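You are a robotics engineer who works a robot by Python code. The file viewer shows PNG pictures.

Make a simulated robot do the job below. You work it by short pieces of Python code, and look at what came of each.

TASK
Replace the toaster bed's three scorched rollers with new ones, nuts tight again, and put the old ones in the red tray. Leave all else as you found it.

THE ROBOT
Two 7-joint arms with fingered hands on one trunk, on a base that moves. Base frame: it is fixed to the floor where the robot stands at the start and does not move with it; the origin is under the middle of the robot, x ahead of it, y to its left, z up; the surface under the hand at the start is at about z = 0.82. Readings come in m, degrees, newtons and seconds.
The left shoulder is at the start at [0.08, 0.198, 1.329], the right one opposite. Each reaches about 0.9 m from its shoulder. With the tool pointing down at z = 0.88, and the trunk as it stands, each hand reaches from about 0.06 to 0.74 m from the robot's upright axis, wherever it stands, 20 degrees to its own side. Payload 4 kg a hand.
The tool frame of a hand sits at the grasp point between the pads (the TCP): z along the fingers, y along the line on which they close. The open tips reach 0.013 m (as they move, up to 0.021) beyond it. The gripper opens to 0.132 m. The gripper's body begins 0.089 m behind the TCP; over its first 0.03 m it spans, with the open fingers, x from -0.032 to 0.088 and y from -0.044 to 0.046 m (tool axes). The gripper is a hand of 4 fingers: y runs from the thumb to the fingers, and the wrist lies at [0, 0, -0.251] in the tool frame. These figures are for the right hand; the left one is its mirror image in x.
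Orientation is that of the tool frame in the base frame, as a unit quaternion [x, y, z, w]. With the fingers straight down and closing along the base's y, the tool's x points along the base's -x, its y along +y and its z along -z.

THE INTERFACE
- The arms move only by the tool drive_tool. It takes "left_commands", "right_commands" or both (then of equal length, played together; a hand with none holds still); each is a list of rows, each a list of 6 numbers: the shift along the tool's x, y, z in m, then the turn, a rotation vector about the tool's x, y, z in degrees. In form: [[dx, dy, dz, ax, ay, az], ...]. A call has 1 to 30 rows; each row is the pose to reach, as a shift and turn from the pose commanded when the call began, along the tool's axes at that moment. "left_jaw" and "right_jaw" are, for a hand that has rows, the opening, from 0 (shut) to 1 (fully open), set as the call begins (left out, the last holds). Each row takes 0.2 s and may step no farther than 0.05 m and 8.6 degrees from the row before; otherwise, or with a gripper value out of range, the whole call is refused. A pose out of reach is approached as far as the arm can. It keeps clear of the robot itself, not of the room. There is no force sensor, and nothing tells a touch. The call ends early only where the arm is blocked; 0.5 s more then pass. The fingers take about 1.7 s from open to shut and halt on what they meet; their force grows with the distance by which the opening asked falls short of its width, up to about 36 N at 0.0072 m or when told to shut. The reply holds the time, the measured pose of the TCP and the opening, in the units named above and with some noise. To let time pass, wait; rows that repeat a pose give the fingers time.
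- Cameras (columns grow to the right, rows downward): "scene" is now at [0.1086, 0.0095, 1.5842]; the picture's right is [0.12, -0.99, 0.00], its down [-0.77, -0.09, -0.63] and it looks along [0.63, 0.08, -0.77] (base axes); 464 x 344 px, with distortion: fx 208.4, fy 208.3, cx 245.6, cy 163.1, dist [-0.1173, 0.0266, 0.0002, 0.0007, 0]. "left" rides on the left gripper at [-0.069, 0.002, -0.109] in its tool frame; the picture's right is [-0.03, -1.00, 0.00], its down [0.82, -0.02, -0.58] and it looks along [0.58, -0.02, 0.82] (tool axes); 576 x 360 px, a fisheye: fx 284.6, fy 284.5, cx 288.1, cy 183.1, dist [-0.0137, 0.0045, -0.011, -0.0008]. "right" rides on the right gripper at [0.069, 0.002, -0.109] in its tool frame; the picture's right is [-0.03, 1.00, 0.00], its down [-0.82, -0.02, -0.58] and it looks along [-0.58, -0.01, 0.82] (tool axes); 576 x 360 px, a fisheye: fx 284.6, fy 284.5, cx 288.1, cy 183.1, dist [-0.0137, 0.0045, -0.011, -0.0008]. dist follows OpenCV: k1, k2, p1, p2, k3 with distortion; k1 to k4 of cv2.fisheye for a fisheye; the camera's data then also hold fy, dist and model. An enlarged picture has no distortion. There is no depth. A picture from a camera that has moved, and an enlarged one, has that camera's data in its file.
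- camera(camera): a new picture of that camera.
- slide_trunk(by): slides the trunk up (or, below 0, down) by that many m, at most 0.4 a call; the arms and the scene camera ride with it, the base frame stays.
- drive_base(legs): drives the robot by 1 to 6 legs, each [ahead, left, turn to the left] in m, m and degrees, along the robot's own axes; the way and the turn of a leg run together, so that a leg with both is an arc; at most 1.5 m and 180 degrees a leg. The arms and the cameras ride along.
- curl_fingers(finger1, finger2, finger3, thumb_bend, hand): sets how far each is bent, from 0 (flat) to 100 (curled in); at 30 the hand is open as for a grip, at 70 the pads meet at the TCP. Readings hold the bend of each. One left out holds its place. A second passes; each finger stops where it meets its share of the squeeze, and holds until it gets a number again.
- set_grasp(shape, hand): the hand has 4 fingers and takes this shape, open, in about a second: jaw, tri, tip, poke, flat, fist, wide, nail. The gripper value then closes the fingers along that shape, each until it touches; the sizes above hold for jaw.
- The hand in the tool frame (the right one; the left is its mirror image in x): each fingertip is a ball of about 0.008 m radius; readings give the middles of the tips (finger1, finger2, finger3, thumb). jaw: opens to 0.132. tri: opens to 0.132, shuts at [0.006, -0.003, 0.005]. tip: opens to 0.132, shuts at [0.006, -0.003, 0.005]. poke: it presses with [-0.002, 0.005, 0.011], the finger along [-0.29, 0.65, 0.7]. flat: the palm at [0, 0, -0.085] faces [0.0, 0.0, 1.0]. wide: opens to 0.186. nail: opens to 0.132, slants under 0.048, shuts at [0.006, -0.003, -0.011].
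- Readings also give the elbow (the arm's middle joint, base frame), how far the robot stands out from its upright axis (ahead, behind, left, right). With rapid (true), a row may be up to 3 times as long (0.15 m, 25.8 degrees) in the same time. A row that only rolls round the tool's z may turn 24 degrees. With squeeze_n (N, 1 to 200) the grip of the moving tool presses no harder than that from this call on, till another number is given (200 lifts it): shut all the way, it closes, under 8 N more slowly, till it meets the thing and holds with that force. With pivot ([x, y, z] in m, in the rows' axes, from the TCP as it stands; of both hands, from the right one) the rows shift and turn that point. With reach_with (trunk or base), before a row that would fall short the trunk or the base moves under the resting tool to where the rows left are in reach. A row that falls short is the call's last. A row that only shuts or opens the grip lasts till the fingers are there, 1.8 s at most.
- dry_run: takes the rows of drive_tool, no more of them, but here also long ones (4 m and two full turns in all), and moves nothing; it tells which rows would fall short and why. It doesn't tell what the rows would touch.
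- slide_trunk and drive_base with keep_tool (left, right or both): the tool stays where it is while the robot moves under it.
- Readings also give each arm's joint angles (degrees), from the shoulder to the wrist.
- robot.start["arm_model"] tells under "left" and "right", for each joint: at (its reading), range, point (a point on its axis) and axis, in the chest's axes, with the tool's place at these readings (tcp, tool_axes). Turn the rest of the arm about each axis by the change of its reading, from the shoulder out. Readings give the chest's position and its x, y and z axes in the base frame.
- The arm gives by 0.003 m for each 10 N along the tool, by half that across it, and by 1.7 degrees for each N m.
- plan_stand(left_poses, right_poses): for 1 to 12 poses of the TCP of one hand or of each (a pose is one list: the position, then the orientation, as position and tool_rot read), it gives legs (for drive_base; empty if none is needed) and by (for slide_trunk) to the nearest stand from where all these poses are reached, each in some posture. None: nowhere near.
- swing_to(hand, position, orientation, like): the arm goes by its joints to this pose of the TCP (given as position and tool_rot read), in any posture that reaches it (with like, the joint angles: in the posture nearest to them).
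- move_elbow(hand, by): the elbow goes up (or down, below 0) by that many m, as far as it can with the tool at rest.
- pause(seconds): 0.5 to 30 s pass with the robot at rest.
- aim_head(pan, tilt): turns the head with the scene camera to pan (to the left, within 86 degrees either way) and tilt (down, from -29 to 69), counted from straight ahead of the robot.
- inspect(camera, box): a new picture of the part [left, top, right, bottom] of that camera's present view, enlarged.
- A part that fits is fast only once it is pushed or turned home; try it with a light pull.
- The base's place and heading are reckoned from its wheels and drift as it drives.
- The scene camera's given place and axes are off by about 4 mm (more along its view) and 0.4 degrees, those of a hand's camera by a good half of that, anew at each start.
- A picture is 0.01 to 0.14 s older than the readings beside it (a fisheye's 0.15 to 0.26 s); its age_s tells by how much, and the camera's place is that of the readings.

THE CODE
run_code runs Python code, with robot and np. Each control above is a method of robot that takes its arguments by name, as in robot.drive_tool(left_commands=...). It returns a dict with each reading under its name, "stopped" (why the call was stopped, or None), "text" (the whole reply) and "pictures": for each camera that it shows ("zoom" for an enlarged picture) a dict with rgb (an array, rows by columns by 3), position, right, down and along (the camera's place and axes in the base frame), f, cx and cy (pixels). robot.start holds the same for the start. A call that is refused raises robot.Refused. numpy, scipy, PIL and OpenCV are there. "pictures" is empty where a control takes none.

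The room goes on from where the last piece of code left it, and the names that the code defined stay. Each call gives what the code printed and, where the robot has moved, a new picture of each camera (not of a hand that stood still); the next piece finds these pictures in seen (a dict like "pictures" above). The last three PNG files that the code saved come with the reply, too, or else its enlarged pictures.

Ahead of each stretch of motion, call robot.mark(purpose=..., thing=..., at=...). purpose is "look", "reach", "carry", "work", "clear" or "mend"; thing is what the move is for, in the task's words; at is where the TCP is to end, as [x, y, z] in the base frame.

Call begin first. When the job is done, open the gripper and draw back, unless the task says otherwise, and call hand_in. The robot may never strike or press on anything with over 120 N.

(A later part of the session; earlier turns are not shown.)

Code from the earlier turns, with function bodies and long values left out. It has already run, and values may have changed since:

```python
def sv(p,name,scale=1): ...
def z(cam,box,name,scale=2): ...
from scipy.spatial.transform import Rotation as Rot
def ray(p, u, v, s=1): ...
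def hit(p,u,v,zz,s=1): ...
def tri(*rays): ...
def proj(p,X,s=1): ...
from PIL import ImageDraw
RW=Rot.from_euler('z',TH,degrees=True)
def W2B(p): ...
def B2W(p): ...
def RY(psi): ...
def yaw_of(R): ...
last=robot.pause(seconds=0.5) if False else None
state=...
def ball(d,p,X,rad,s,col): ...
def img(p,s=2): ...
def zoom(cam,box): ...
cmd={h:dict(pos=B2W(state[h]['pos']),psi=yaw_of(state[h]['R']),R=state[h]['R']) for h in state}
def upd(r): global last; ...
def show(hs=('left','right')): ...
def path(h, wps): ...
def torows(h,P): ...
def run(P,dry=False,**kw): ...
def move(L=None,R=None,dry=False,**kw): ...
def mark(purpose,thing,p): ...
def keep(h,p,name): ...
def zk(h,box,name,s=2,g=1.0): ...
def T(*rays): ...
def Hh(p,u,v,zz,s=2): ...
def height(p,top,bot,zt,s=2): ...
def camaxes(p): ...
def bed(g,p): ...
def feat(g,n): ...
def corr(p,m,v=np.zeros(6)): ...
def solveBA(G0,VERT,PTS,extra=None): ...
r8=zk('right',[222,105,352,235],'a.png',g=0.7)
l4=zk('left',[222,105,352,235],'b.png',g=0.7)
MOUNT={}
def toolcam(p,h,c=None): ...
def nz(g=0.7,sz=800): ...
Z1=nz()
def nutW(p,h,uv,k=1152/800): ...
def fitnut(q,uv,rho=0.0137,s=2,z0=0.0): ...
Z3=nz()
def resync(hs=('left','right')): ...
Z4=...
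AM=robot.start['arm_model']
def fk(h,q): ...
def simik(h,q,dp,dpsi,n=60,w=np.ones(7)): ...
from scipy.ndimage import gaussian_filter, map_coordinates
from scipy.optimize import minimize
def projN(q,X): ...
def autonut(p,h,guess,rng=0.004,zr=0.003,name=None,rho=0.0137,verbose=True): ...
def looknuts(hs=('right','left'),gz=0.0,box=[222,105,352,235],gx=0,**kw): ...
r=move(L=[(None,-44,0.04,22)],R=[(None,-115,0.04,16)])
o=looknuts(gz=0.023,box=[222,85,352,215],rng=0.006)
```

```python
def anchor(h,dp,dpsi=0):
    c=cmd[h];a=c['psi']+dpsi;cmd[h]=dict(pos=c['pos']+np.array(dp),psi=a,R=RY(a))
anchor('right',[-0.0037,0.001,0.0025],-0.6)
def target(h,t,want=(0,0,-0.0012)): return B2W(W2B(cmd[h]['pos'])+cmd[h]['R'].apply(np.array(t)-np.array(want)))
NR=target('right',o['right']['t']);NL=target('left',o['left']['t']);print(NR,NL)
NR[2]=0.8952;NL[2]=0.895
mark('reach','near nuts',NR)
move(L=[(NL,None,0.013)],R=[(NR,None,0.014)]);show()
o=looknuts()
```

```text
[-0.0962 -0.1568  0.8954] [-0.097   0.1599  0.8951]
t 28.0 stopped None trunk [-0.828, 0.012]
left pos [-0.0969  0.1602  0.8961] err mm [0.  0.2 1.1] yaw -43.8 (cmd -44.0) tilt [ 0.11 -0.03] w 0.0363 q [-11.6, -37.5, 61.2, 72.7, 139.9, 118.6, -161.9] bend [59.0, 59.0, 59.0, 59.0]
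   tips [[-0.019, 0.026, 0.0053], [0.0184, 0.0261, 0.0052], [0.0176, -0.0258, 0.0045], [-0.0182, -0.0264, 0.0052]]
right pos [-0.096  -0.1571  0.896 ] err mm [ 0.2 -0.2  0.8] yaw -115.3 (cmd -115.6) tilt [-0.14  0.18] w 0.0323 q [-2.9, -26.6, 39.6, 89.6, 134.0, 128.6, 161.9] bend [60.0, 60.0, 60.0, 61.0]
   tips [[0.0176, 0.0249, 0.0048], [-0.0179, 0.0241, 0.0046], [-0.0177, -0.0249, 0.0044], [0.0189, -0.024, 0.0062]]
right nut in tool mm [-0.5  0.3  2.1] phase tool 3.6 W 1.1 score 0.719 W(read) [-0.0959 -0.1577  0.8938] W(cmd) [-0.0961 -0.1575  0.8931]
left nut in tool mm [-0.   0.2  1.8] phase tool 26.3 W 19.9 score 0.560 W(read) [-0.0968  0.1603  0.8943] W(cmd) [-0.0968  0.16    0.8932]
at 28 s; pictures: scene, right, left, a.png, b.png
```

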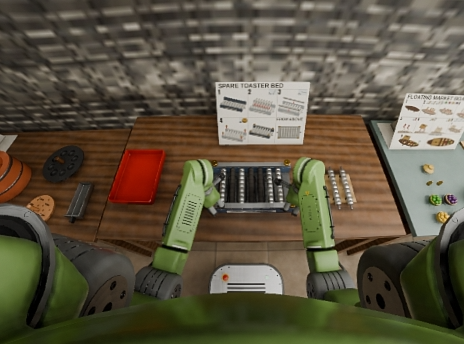

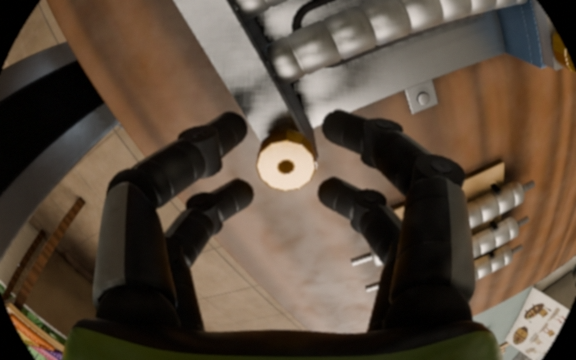

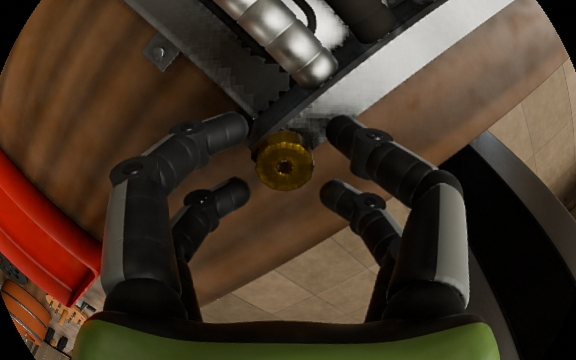

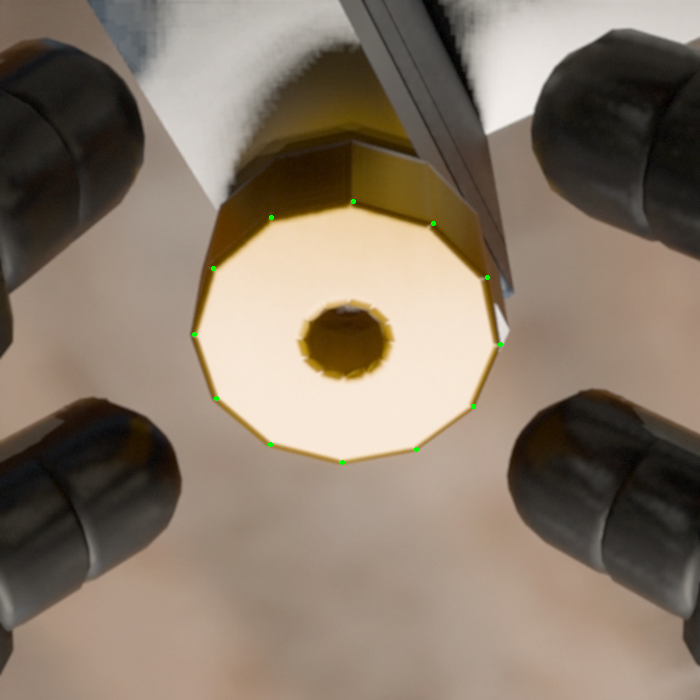

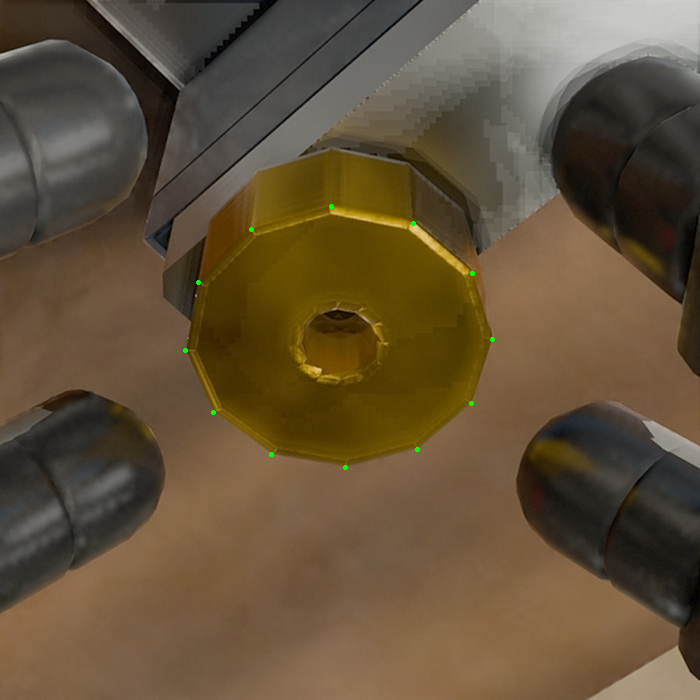

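```python
MOUNT['right']['t'][2]=-0.1082;MOUNT['left']['t'][2]=-0.1103
RHO={'right':0.01345,'left':0.0137}
def looknuts(hs=('right','left'),gz=0.0,box=[222,105,352,235],gx=0,**kw):
    o={}
    for h in hs:
        p=keep(h,zoom(h,box),'');o[h]=autonut(p,h,[gx,0,gz],name={'right':'a.png','left':'b.png'}[h],rho=RHO[h],**kw);o[h]['p']=p
    return o
NR=cmd['right']['pos']+[0,0,-0.0022];NL=cmd['left']['pos']+[0,0,-0.0022]
mark('work','near nuts',NR)
move(L=[(NL,None)],R=[(NR,None)],left_jaw=0.14,right_jaw=0.14)
r=move(L=[(None,None),(NL+[0,0,0.0015],286,0.04,16)],R=[(None,None),(NR+[0,0,0.0015],214.4,0.04,16)],left_jaw=0.02,right_jaw=0.02);show()
o=looknuts()
```

```text
t 38.4 stopped None trunk [-0.828, 0.012]
left pos [-0.0967  0.159   0.8964] err mm [ 0.3 -0.9  2.1] yaw -73.8 (cmd 286.0) tilt [ 0.04 -0.16] w 0.0027 q [-11.7, -15.7, 20.1, 102.2, 129.4, 135.4, 157.6] bend [71.0, 70.0, 71.0, 69.0]
   tips [[-0.0178, 0.0055, 0.0032], [0.0183, 0.0071, 0.0047], [0.0183, -0.0056, 0.004], [-0.018, -0.0096, 0.005]]
right pos [-0.0967 -0.1566  0.8975] err mm [-0.5  0.2  3. ] yaw -145.1 (cmd 214.4) tilt [-0.03  0.36] w 0.0014 q [-2.9, -44.2, 73.5, 62.9, 143.5, 112.5, -159.3] bend [71.0, 72.0, 71.0, 71.0]
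   tips [[0.0184, 0.0061, 0.0038], [-0.0181, 0.0039, 0.0026], [-0.0184, -0.0066, 0.0039], [0.019, -0.0054, 0.0045]]
right nut in tool mm [-1.2 -0.1  0.3] phase tool 3.8 W 1.1 score 0.686 W(read) [-0.0977 -0.1572  0.8972] W(cmd) [-0.0972 -0.1574  0.8942]
left nut in tool mm [ 0.9  1.  -2.2] phase tool 29.8 W 16.4 score 0.589 W(read) [-0.096   0.1601  0.8986] W(cmd) [-0.0963  0.161   0.8965]
at 38 s; pictures: scene, right, left, a.png, b.png
```

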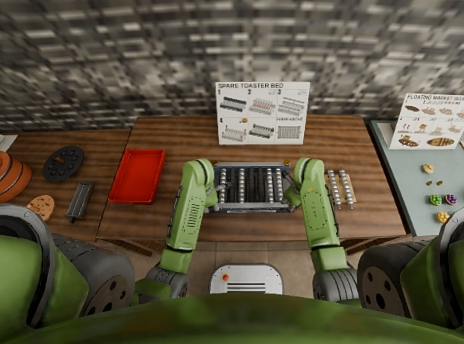

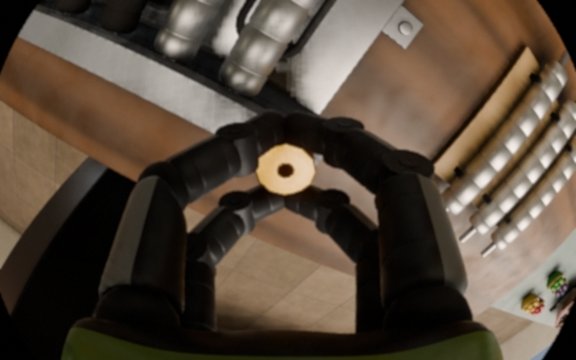

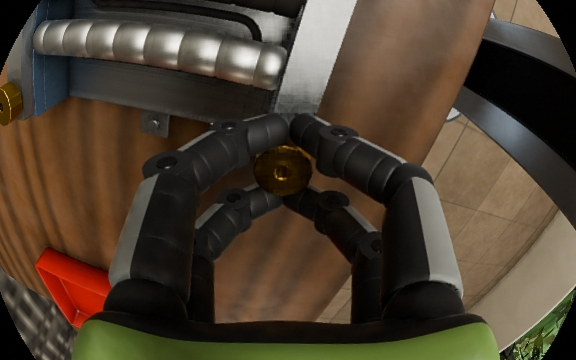

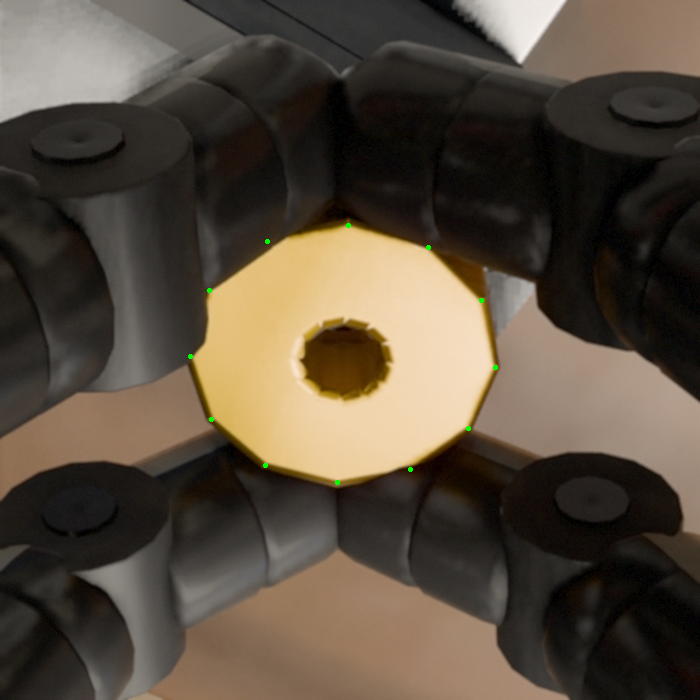

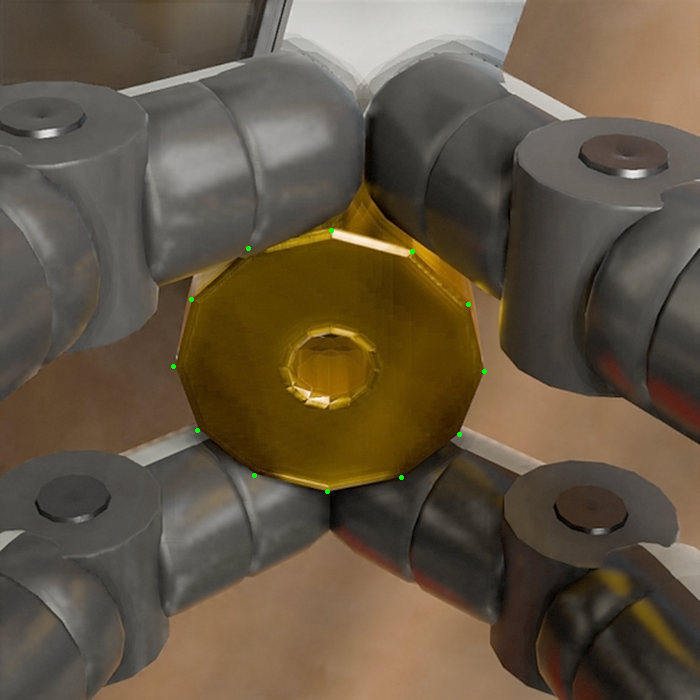

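```python
mark('work','near nuts',cmd['right']['pos']+[0,0,0.005])
r=move(L=[(cmd['left']['pos']+[0,0,0.005],None,0.003)],R=[(cmd['right']['pos']+[0,0,0.005],None,0.003)]);show()
o=looknuts(gz=0.001)
```

```text
t 39.3 stopped None trunk [-0.831, 0.009]
left pos [-0.0976  0.159   0.8976] err mm [-0.6 -0.9 -1.7] yaw -73.8 (cmd 286.0) tilt [-0.12 -0.2 ] w 0.0005 q [-11.7, -15.9, 20.7, 102.3, 128.7, 136.6, 156.5] bend [71.0, 70.0, 70.0, 69.0]
   tips [[-0.0181, 0.006, 0.0044], [0.0183, 0.0071, 0.0047], [0.018, -0.0067, 0.0046], [-0.018, -0.0096, 0.005]]
right pos [-0.0977 -0.1562  0.8995] err mm [-1.5  0.6  0. ] yaw -145.0 (cmd 214.4) tilt [-0.08  0.47] w 0.0024 q [-2.8, -44.9, 74.1, 63.3, 143.4, 113.1, -159.7] bend [70.0, 71.0, 70.0, 69.0]
   tips [[0.0186, 0.0073, 0.0045], [-0.0177, 0.0077, 0.0038], [-0.0182, -0.0075, 0.0046], [0.019, -0.0088, 0.0049]]
right nut in tool mm [-0.7  0.3  2.1] phase tool 4.3 W 0.7 score 0.719 W(read) [-0.0981 -0.1568  0.8974] W(cmd) [-0.0966 -0.1575  0.8974]
left nut in tool mm [ 0.8  1.  -0.2] phase tool 29.4 W 16.7 score 0.559 W(read) [-0.0969  0.16    0.8978] W(cmd) [-0.0963  0.1609  0.8995]
at 39 s; pictures: scene, a.png, b.png
```

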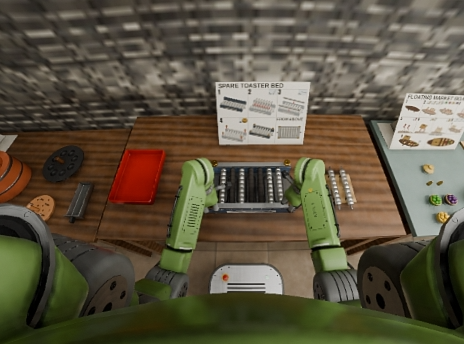

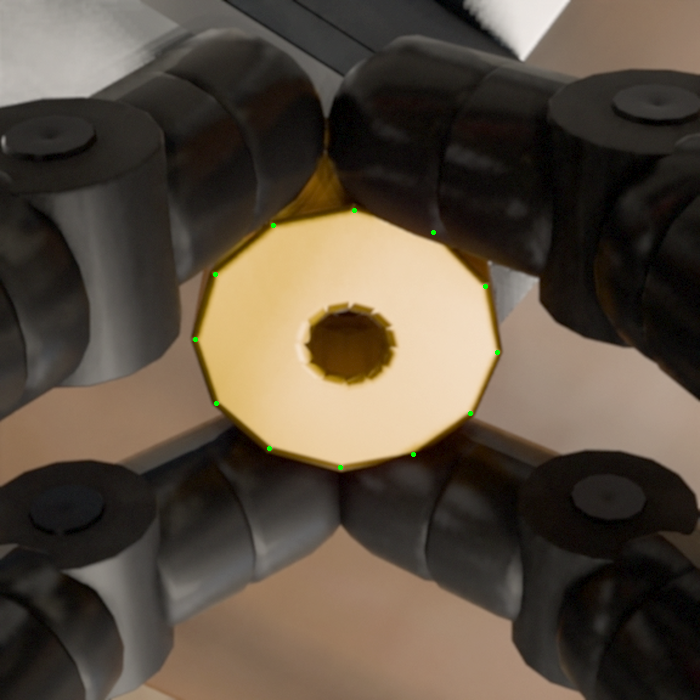

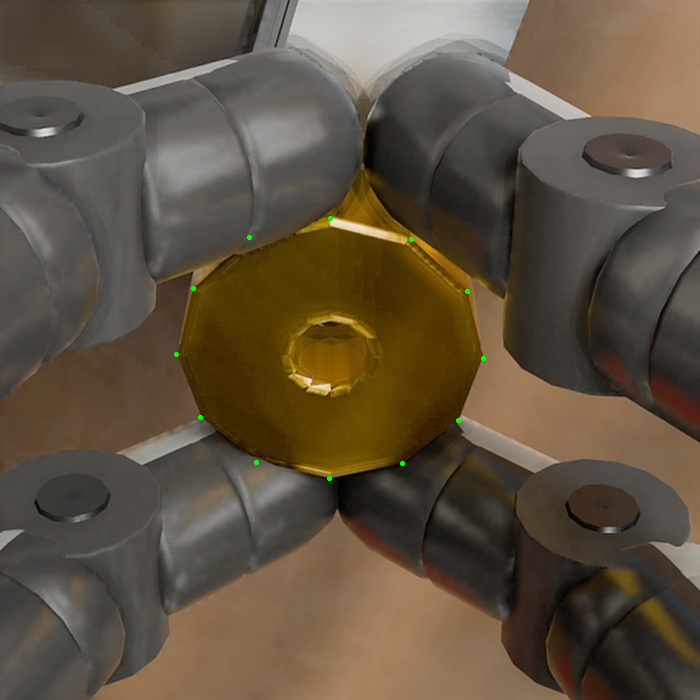

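```python
NL=np.array([-0.0967,0.1602,0.8965]);NR=np.array([-0.0962,-0.1570,0.8958])
mark('work','near nuts',NR)
r=move(L=[(None,None),(NL,-44,0.04,23)],R=[(None,None),(NR,-115.6,0.04,23)],left_jaw=0.19,right_jaw=0.19);show()
o=looknuts()
```

```text
t 43.7 stopped None trunk [-0.831, 0.009]
left pos [-0.0965  0.1599  0.8962] err mm [ 0.2 -0.3 -0.3] yaw -44.0 (cmd -44.0) tilt [-0.03 -0.11] w 0.0253 q [-11.6, -35.8, 58.3, 74.5, 139.3, 119.7, -162.7] bend [63.0, 62.0, 62.0, 63.0]
   tips [[-0.0184, 0.0197, 0.0045], [0.0174, 0.0213, 0.0051], [0.0178, -0.0206, 0.0047], [-0.0193, -0.0202, 0.0042]]
right pos [-0.0973 -0.1573  0.8962] err mm [-1.1 -0.3  0.4] yaw -115.3 (cmd -115.6) tilt [0. 0.] w 0.0249 q [-2.8, -21.5, 29.6, 96.2, 132.1, 131.5, 159.9] bend [63.0, 62.0, 63.0, 62.0]
   tips [[0.0179, 0.0203, 0.0056], [-0.0182, 0.0198, 0.0046], [-0.0184, -0.0198, 0.0052], [0.019, -0.0211, 0.0051]]
right nut in tool mm [ 0.4 -0.4 -1.9] phase tool 3.9 W 0.8 score 0.711 W(read) [-0.0975 -0.1568  0.8981] W(cmd) [-0.0964 -0.1565  0.8977]
left nut in tool mm [ 0.7 -0.3 -2. ] phase tool 27.5 W 18.5 score 0.537 W(read) [-0.0972  0.1601  0.8982] W(cmd) [-0.0975  0.1604  0.8985]
at 44 s; pictures: scene, right, left, a.png, b.png
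```

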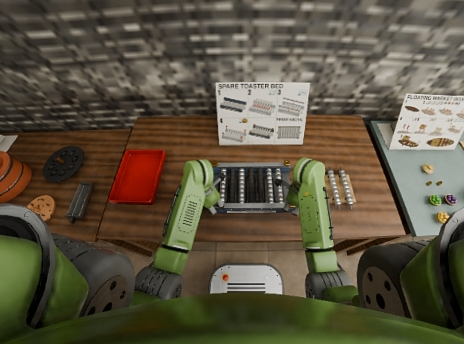

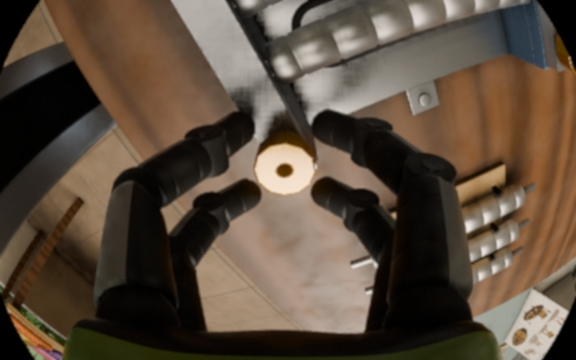

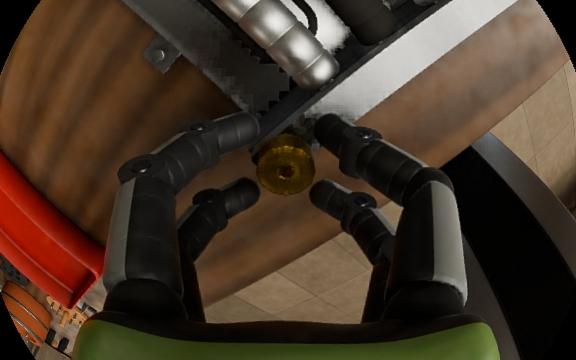

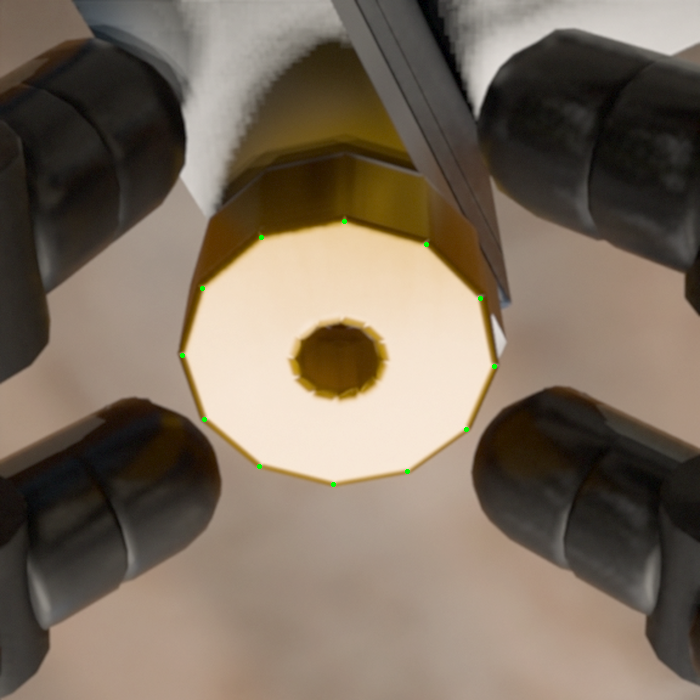

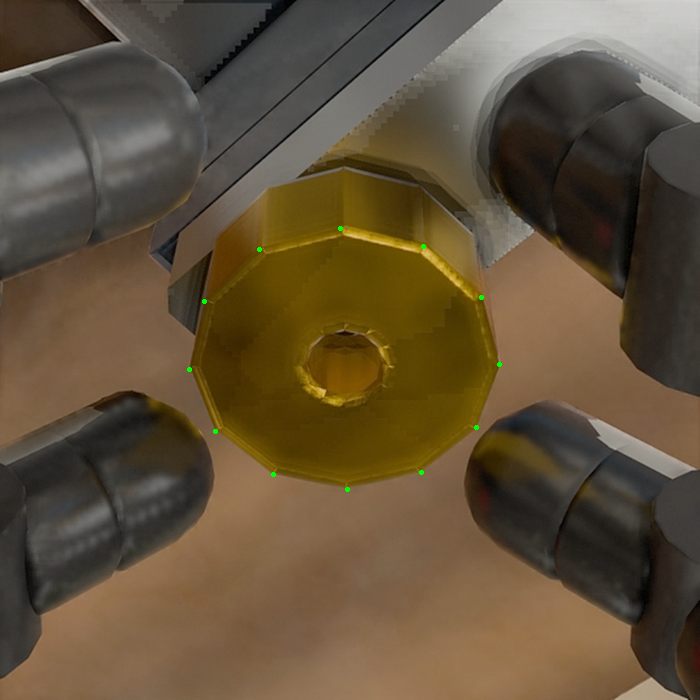

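```python
mark('work','near nuts',NR+[0,0,0.006])
r=move(L=[(None,None),(NL+[0,0,0.0055],281,0.04,18)],R=[(None,None),(NR+[0,0,0.0055],209.4,0.04,18)],left_jaw=0.02,right_jaw=0.02);show()
o=looknuts()
```

```text
t 49.0 stopped None trunk [-0.831, 0.009]
left pos [-0.0976  0.1598  0.9016] err mm [-0.9 -0.4 -0.4] yaw -78.7 (cmd 281.0) tilt [-0.03 -0.25] w 0.0007 q [-11.4, -13.8, 16.5, 104.9, 128.2, 137.4, 151.0] bend [69.0, 69.0, 70.0, 70.0]
   tips [[-0.0185, 0.0098, 0.0054], [0.0173, 0.0083, 0.0053], [0.0177, -0.0079, 0.005], [-0.0194, -0.0097, 0.0059]]
right pos [-0.0966 -0.1576  0.9013] err mm [-0.4 -0.6  0. ] yaw -149.9 (cmd 209.4) tilt [0.09 0.4 ] w 0.003 q [-2.8, -44.1, 72.3, 64.7, 143.1, 113.3, -155.0] bend [69.0, 69.0, 69.0, 69.0]
   tips [[0.0185, 0.0105, 0.0047], [-0.0172, 0.0102, 0.005], [-0.0183, -0.0094, 0.0048], [0.0188, -0.0091, 0.0056]]
right nut in tool mm [-0.4 -0.7  4.4] phase tool 23.0 W 7.1 score 0.690 W(read) [-0.0973 -0.1572  0.8969] W(cmd) [-0.0969 -0.1566  0.8969]
left nut in tool mm [0.5 0.5 2.8] phase tool 17.5 W 23.8 score 0.506 W(read) [-0.0972  0.1604  0.8988] W(cmd) [-0.0963  0.1608  0.8992]
at 49 s; pictures: scene, right, left, a.png, b.png
```

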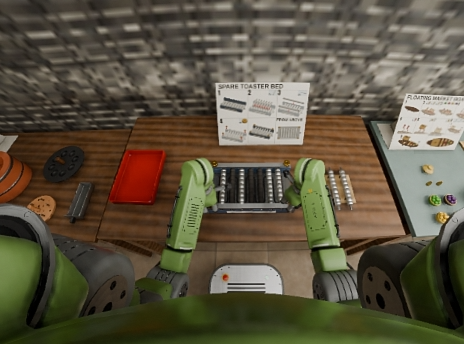

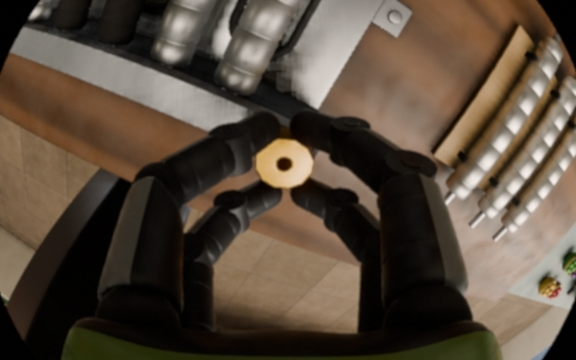

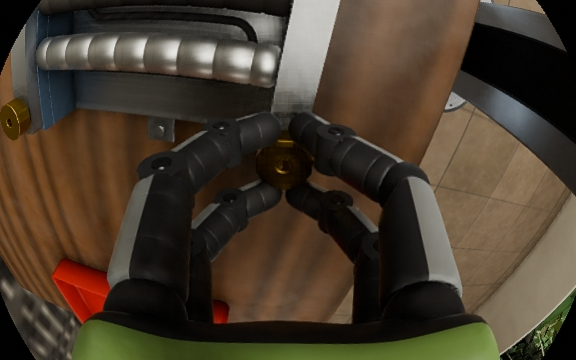

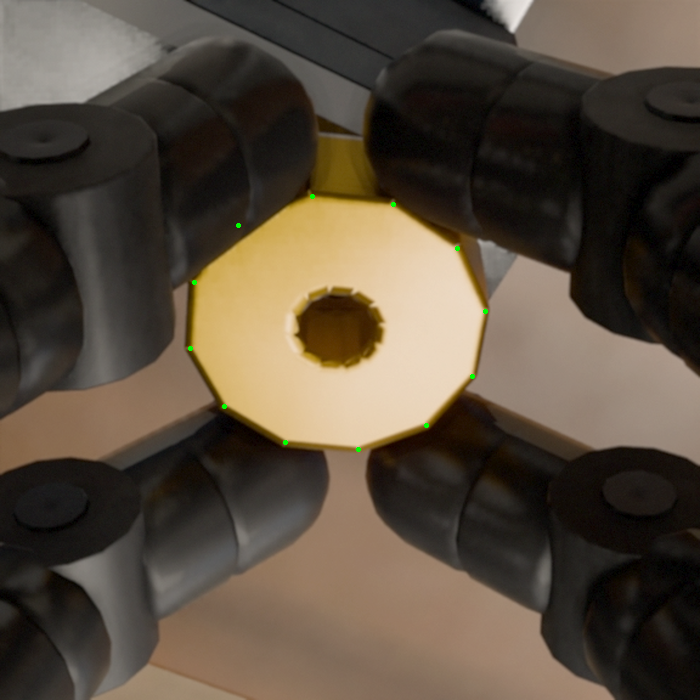

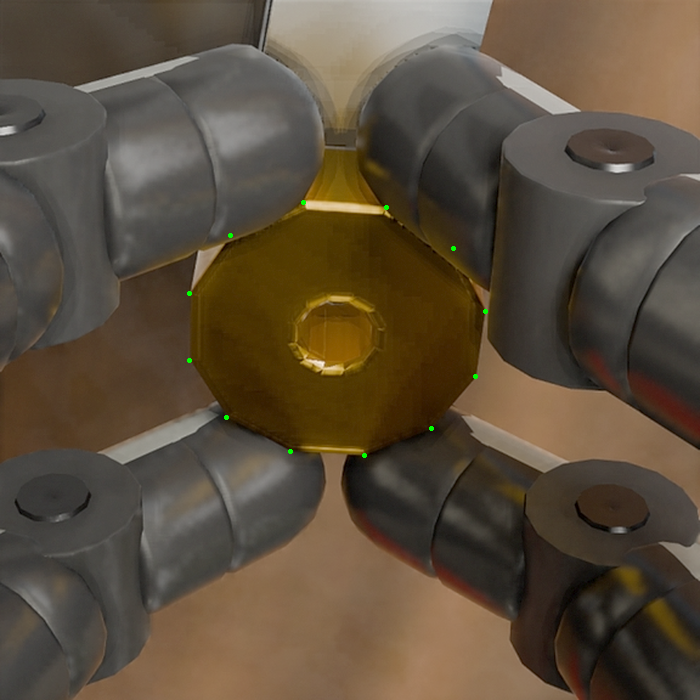

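```python
PX={'right':0.018,'left':-0.018}
def tcp_for(h,nut,psi):
    # nut: W position of the pinch axis at TCP height
    return np.array(nut,float)-(RW.inv()*RY(psi)).apply([PX[h],0,0])
NR=np.array([-0.0967,-0.1568,0.8965]);NL=np.array([-0.0967,0.1604,0.8972])
mark('mend','near nuts',tcp_for('right',NR,201.4))
r=move(L=[(None,None),(tcp_for('left',NL,278.5),278.5,0.01)],R=[(None,None),(tcp_for('right',NR,201.4),201.4,0.01)],left_jaw=0.3,right_jaw=0.3);show()
def lookp(hs=('right','left'),gz=0.0,box=[222,70,352,200],**kw):
    o={}
    for h in hs:
        p=keep(h,zoom(h,box),'');o[h]=autonut(p,h,[PX[h],0,gz],name={'right':'a.png','left':'b.png'}[h],rho=RHO[h],**kw);o[h]['p']=p
    return o
o=lookp()
```

```text
t 51.2 stopped None trunk [-0.831, 0.009]
left pos [-0.102   0.1779  0.8986] err mm [-2.6 -0.3  1.4] yaw -81.2 (cmd 278.5) tilt [-0.19 -0.28] w 0.0394 q [-8.0, -15.1, 16.6, 105.4, 129.1, 136.3, 146.0] bend [58.0, 58.0, 58.0, 58.0]
   tips [[-0.0177, 0.028, 0.0055], [0.0179, 0.0278, 0.0049], [0.0182, -0.028, 0.0054], [-0.0188, -0.0277, 0.0052]]
right pos [-0.1147 -0.1637  0.8961] err mm [-1.2 -0.4 -0.4] yaw -158.2 (cmd 201.4) tilt [0.12 0.4 ] w 0.0403 q [-1.5, -47.0, 71.0, 68.4, 143.6, 112.6, -147.5] bend [58.0, 58.0, 58.0, 57.0]
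   tips [[0.0174, 0.0278, 0.0053], [-0.0183, 0.0266, 0.0055], [-0.0174, -0.027, 0.0051], [0.0192, -0.0275, 0.0058]]
right nut in tool mm [20.6  0.1 -4.1] phase tool 14.1 W 7.7 score 0.601 W(read) [-0.0956 -0.1562  0.9003] W(cmd) [-0.0943 -0.156   0.9006]
left nut in tool mm [-18.4   2.4   0.1] phase tool 14.4 W 24.4 score 0.584 W(read) [-0.0968  0.16    0.8986] W(cmd) [-0.0943  0.1603  0.8971]
at 51 s; pictures: scene, right, left, a.png, b.png
```

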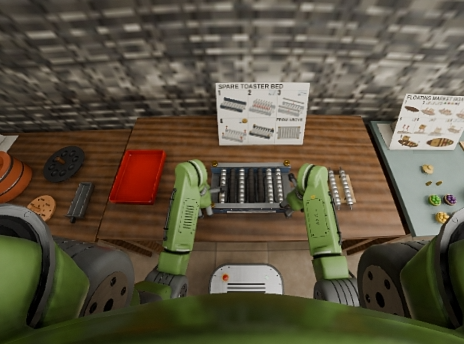

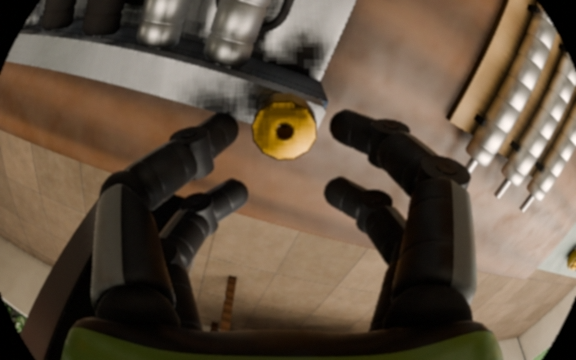

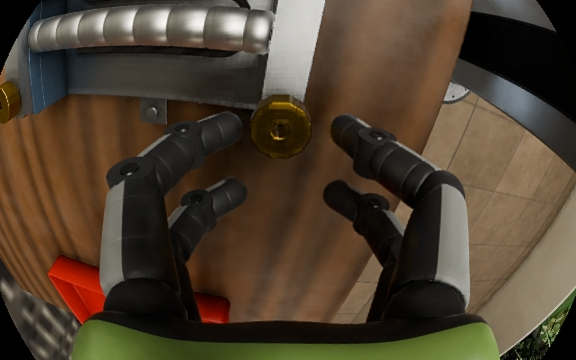

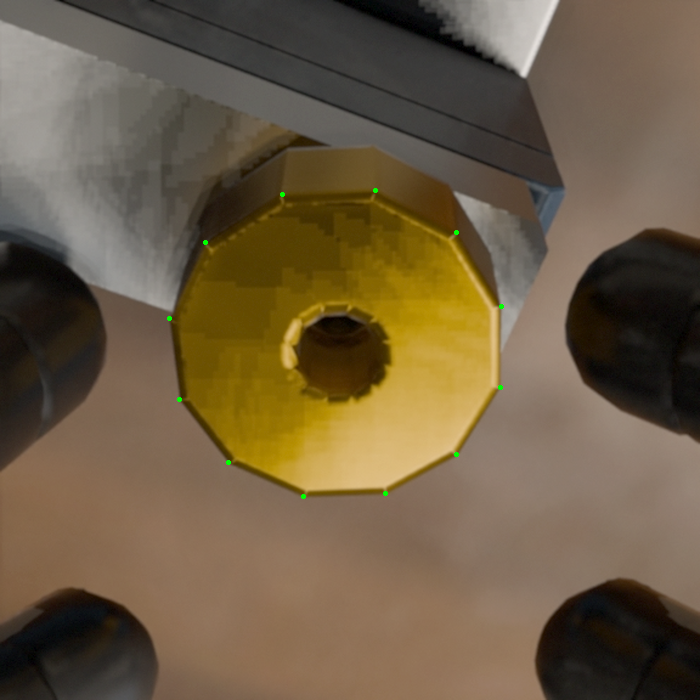

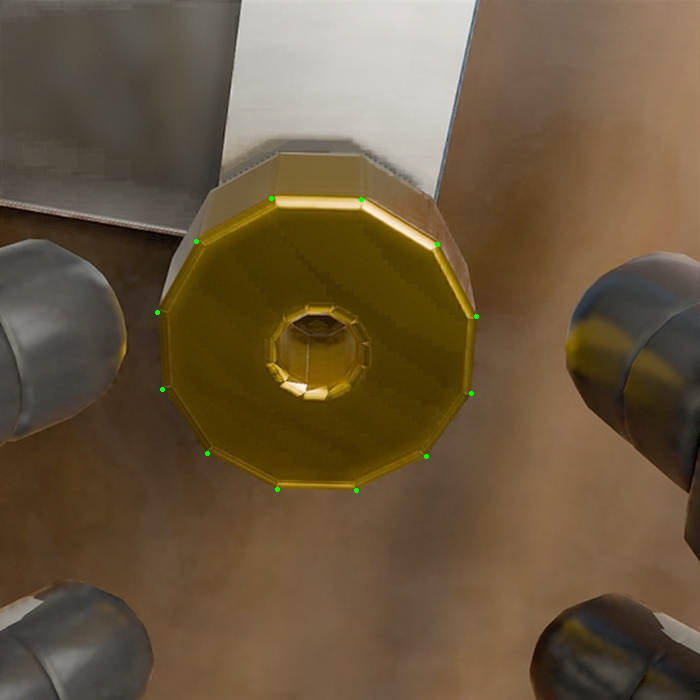

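```python
pl=target('left',o['left']['t'],(-0.018,0,-0.0012));pr=target('right',[0.0197,0.0001,-0.0021],(0.018,0,-0.0012))
mark('work','near nuts',pr+[0,0,0.008])
move(L=[(pl,None)],R=[(pr,None)],left_jaw=0.26,right_jaw=0.26)
move(L=[(None,None)],R=[(None,None)],left_jaw=0.0,right_jaw=0.0,squeeze_n=16);show()
o=lookp()
move(L=[(pl+[0,0,0.008],None,0.003)],R=[(pr+[0,0,0.008],None,0.003)]);show()
o=lookp()
```

```text
t 54.2 stopped None trunk [-0.831, 0.009]
left pos [-0.0981  0.1795  0.896 ] err mm [-1.2  1.3  0.1] yaw -81.1 (cmd 278.5) tilt [-0.22 -0.13] w 0.0161 q [-7.9, -14.4, 16.1, 104.7, 129.7, 135.3, 146.6] bend [65.0, 71.0, 72.0, 62.0]
   tips [[-0.0185, 0.0169, 0.0046], [0.0184, 0.0058, 0.0037], [0.0171, -0.0044, 0.0042], [-0.019, -0.0201, 0.0038]]
right pos [-0.1129 -0.1615  0.8989] err mm [-1.1  1.3  1.5] yaw -158.1 (cmd 201.4) tilt [0.01 0.36] w 0.0157 q [-1.6, -46.8, 71.1, 68.2, 143.4, 112.8, -147.7] bend [64.0, 72.0, 71.0, 63.0]
   tips [[0.0179, 0.0188, 0.0035], [-0.0181, 0.0041, 0.0047], [-0.0175, -0.0056, 0.0039], [0.0189, -0.0187, 0.0055]]
right nut in tool mm [18.5 -0.1 -3.7] phase tool 13.8 W 8.1 score 0.590 W(read) [-0.0958 -0.1545  0.9026] W(cmd) [-0.0946 -0.156   0.9011]
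left nut in tool mm [-18.3  -1.3  -3.4] phase tool 15.7 W 23.2 score 0.608 W(read) [-0.0966  0.1612  0.8994] W(cmd) [-0.0955  0.1599  0.8994]
t 55.1 stopped None trunk [-0.831, 0.009]
left pos [-0.0969  0.1794  0.9024] err mm [ 0.1  1.3 -1.5] yaw -81.1 (cmd 278.5) tilt [-0.25  0.03] w 0.0155 q [-8.2, -15.1, 17.2, 105.4, 127.8, 137.5, 145.2] bend [64.0, 71.0, 72.0, 62.0]
   tips [[-0.0181, 0.0178, 0.0058], [0.0184, 0.0058, 0.0037], [0.0171, -0.0044, 0.0042], [-0.0194, -0.0199, 0.0055]]
right pos [-0.1133 -0.1646  0.9009] err mm [-1.4 -1.7 -4.5] yaw -158.0 (cmd 201.4) tilt [-0.57  0.3 ] w 0.0148 q [-1.5, -47.4, 72.0, 68.4, 142.7, 114.1, -148.4] bend [64.0, 72.0, 71.0, 63.0]
   tips [[0.018, 0.0187, 0.0039], [-0.0181, 0.0041, 0.0047], [-0.0175, -0.0056, 0.0039], [0.0189, -0.0187, 0.0055]]
right nut in tool mm [18.5 -0.5 -1.5] phase tool 14.5 W 7.5 score 0.561 W(read) [-0.0963 -0.1572  0.9023] W(cmd) [-0.0948 -0.1556  0.9069]
left nut in tool mm [-18.4  -1.4  -0.9] phase tool 15.0 W 23.9 score 0.593 W(read) [-0.0955  0.161   0.9033] W(cmd) [-0.0956  0.1597  0.9048]
at 55 s; pictures: scene, right, left, a.png, b.png
```

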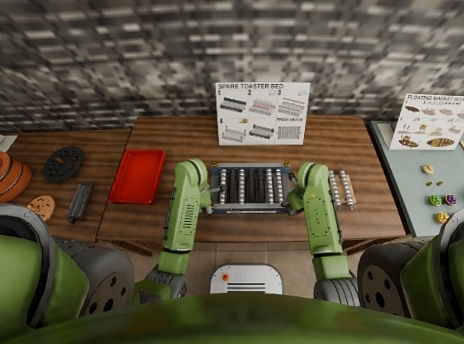

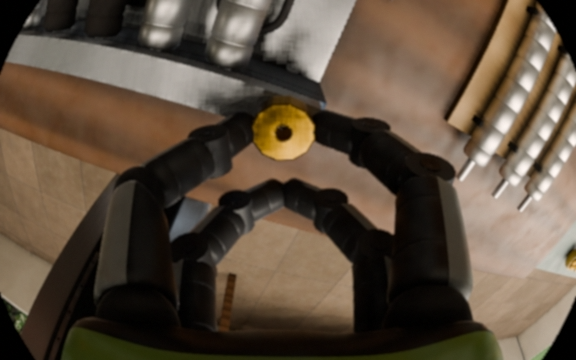

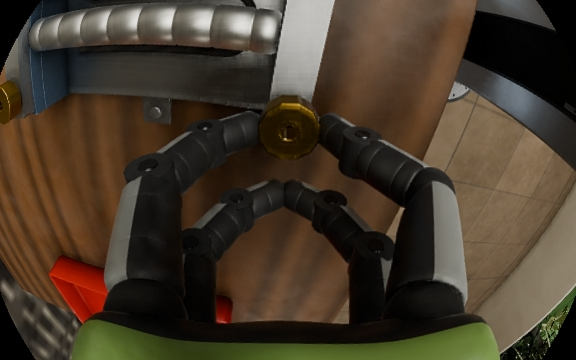

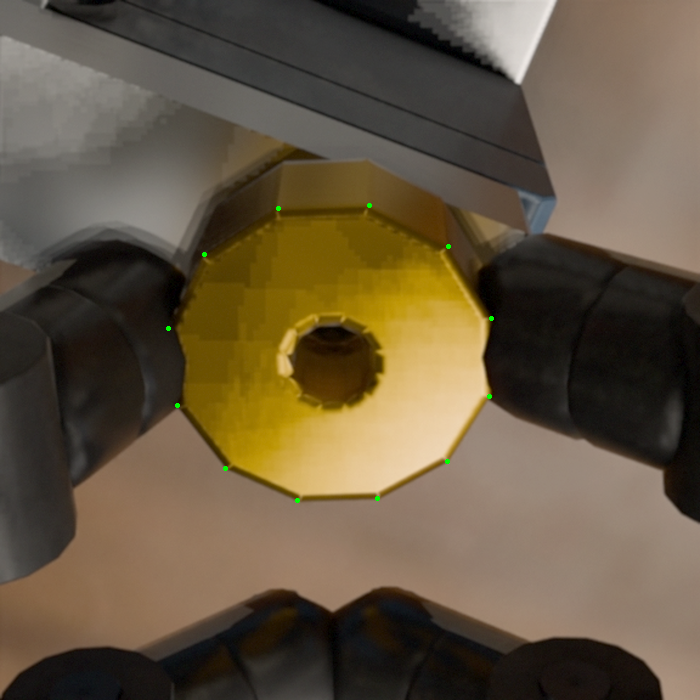

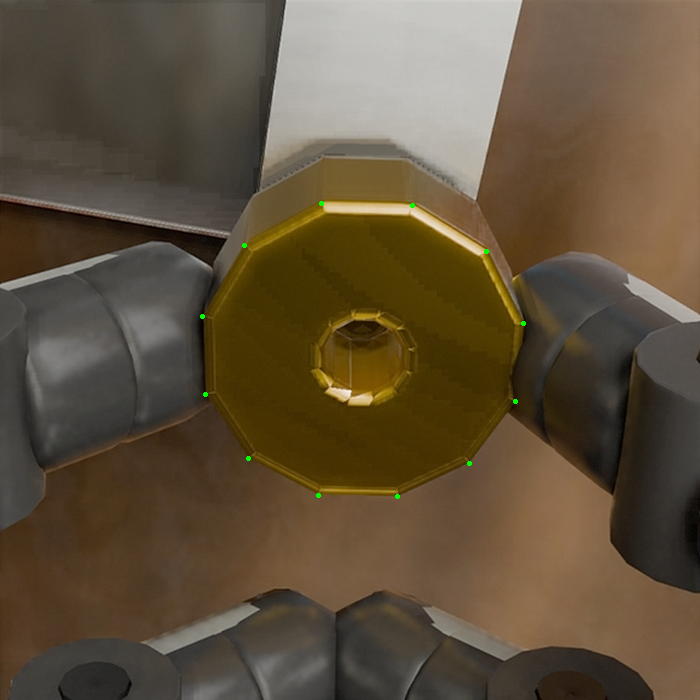

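```python
def arc(h,c0,c1,psi1,step):
    a0=cmd[h]['psi'];n=int(np.ceil(abs(psi1-a0)/step));c0=np.array(c0,float);c1=np.array(c1,float)
    return [(tcp_for(h,c0+(c1-c0)*(i+1)/n,a0+(psi1-a0)*(i+1)/n),a0+(psi1-a0)*(i+1)/n) for i in range(n)]
def hold(h,n=1): return [(cmd[h]['pos'].copy(),cmd[h]['psi'])]*n
def centre(h): return cmd[h]['pos']+(RW.inv()*RY(cmd[h]['psi'])).apply([PX[h],0,0])
NR=np.array([-0.0964,-0.1568,0.8968]);NL=np.array([-0.0968,0.1603,0.8968])
mark('work','near nuts',NR)
# ease the pull, open, wind back
move(L=[(tcp_for('left',NL,cmd['left']['psi']),None)],R=[(tcp_for('right',NR,cmd['right']['psi']),None)],left_jaw=0.3,right_jaw=0.3)
run({'left':arc('left',NL,NL,-42,20),'right':arc('right',NR,NR,-115,20)},rapid=True);show()
RHO['right']=0.0137
o=lookp()
```

```text
t 59.9 stopped None trunk [-0.831, 0.009]
left pos [-0.1115  0.173   0.8973] err mm [-1.4  0.7  0.5] yaw -42.2 (cmd -42.0) tilt [ 0.11 -0.5 ] w 0.0389 q [-9.4, -36.6, 52.9, 82.1, 138.5, 121.7, -164.4] bend [58.0, 58.0, 58.0, 58.0]
   tips [[-0.0186, 0.028, 0.0052], [0.0178, 0.0268, 0.0058], [0.0185, -0.0288, 0.0051], [-0.0189, -0.0277, 0.005]]
right pos [-0.1054 -0.1741  0.8975] err mm [-1.4 -1.   0.7] yaw -114.8 (cmd -115.0) tilt [0.46 0.52] w 0.039 q [0.5, -23.0, 29.1, 98.3, 132.8, 131.0, 156.5] bend [58.0, 58.0, 58.0, 58.0]
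   tips [[0.0177, 0.0274, 0.0056], [-0.0181, 0.0282, 0.0051], [-0.0181, -0.0271, 0.0052], [0.0182, -0.0278, 0.0059]]
right nut in tool mm [18.8  0.7 -2. ] phase tool 26.6 W 8.7 score 0.669 W(read) [-0.0969 -0.1574  0.8997] W(cmd) [-0.0954 -0.1564  0.8988]
left nut in tool mm [-18.7   0.1  -1.8] phase tool 25.5 W 22.3 score 0.564 W(read) [-0.0976  0.1606  0.8993] W(cmd) [-0.0962  0.1599  0.8986]
at 60 s; pictures: scene, right, left, a.png, b.png
```

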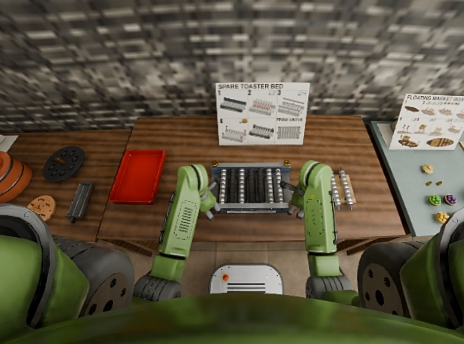

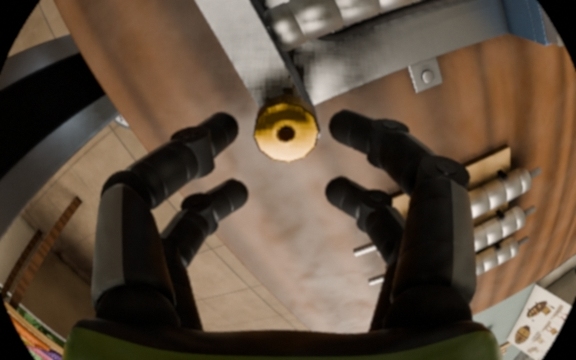

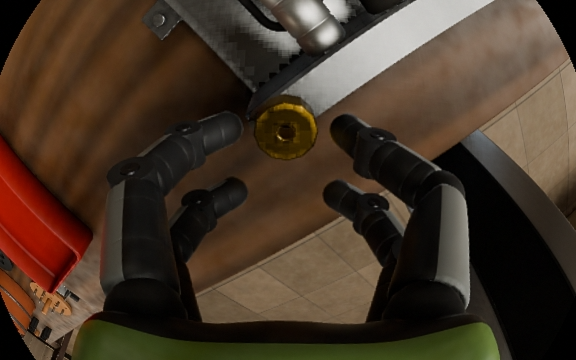

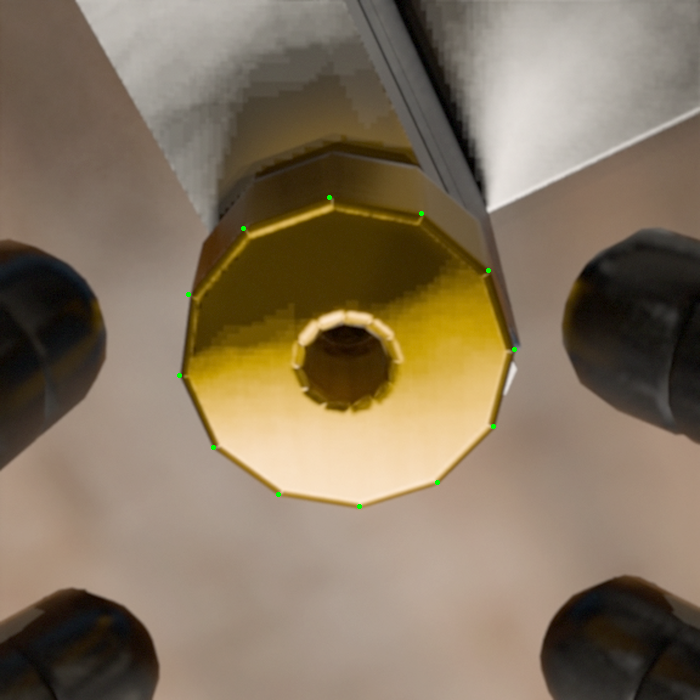

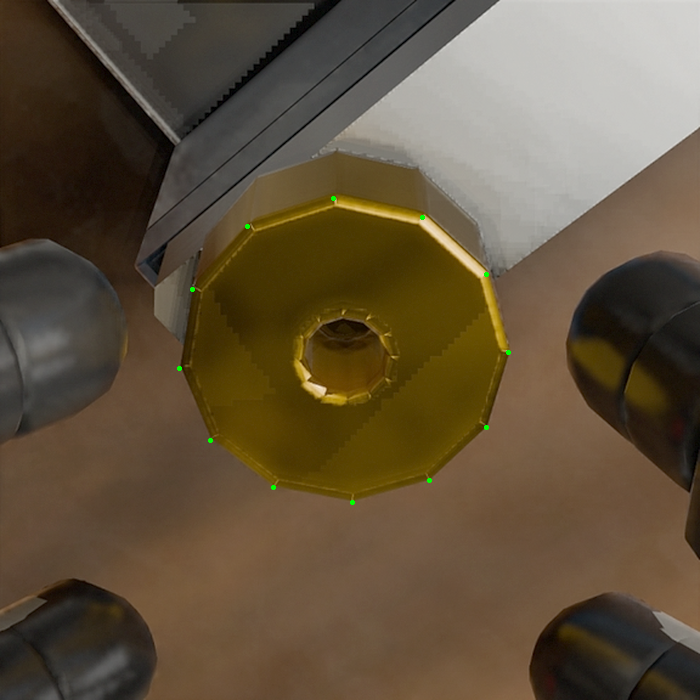

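```python
NR=np.array([-0.0959,-0.1566,0.897]);NL=np.array([-0.0965,0.1601,0.897])
up=np.array([0,0,0.001])
mark('work','near nuts',NR+4*up)
run({'left':hold('left')+arc('left',NL,NL+3*up,-42+165,12),'right':hold('right')+arc('right',NR,NR+3*up,-115+165,12)},rapid=True,left_jaw=0,right_jaw=0,squeeze_n=16);show()
o=lookp()
```

```text
t 63.9 stopped None trunk [-0.835, 0.005]
left pos [-0.0867  0.1458  0.9   ] err mm [-0.   0.8  0. ] yaw 123.4 (cmd 123.0) tilt [-0.11 -0.57] w 0.0155 q [-13.4, -19.7, 32.0, 91.9, 132.8, 131.2, -0.6] bend [64.0, 72.0, 71.0, 63.0]
   tips [[-0.0183, 0.0191, 0.0051], [0.0177, 0.0043, 0.0037], [0.0171, -0.006, 0.0029], [-0.0184, -0.0183, 0.0038]]
right pos [-0.0853 -0.1418  0.9005] err mm [-1.   1.   0.5] yaw 50.7 (cmd 50.0) tilt [0.55 0.2 ] w 0.0138 q [-5.5, -28.6, 46.6, 82.9, 136.4, 124.8, 0.8] bend [64.0, 72.0, 71.0, 63.0]
   tips [[0.0175, 0.0192, 0.0047], [-0.0175, 0.0035, 0.0042], [-0.0177, -0.006, 0.0033], [0.0181, -0.0186, 0.0052]]
right nut in tool mm [16.5 -0.5  0.1] phase tool 10.8 W 9.9 score 0.571 W(read) [-0.0954 -0.1549  0.9003] W(cmd) [-0.0946 -0.1558  0.8999]
left nut in tool mm [-16.3  -0.3  -1.2] phase tool 11.4 W 22.0 score 0.602 W(read) [-0.0954  0.1595  0.901 ] W(cmd) [-0.0953  0.1588  0.9012]
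at 64 s; pictures: scene, right, left, a.png, b.png
```

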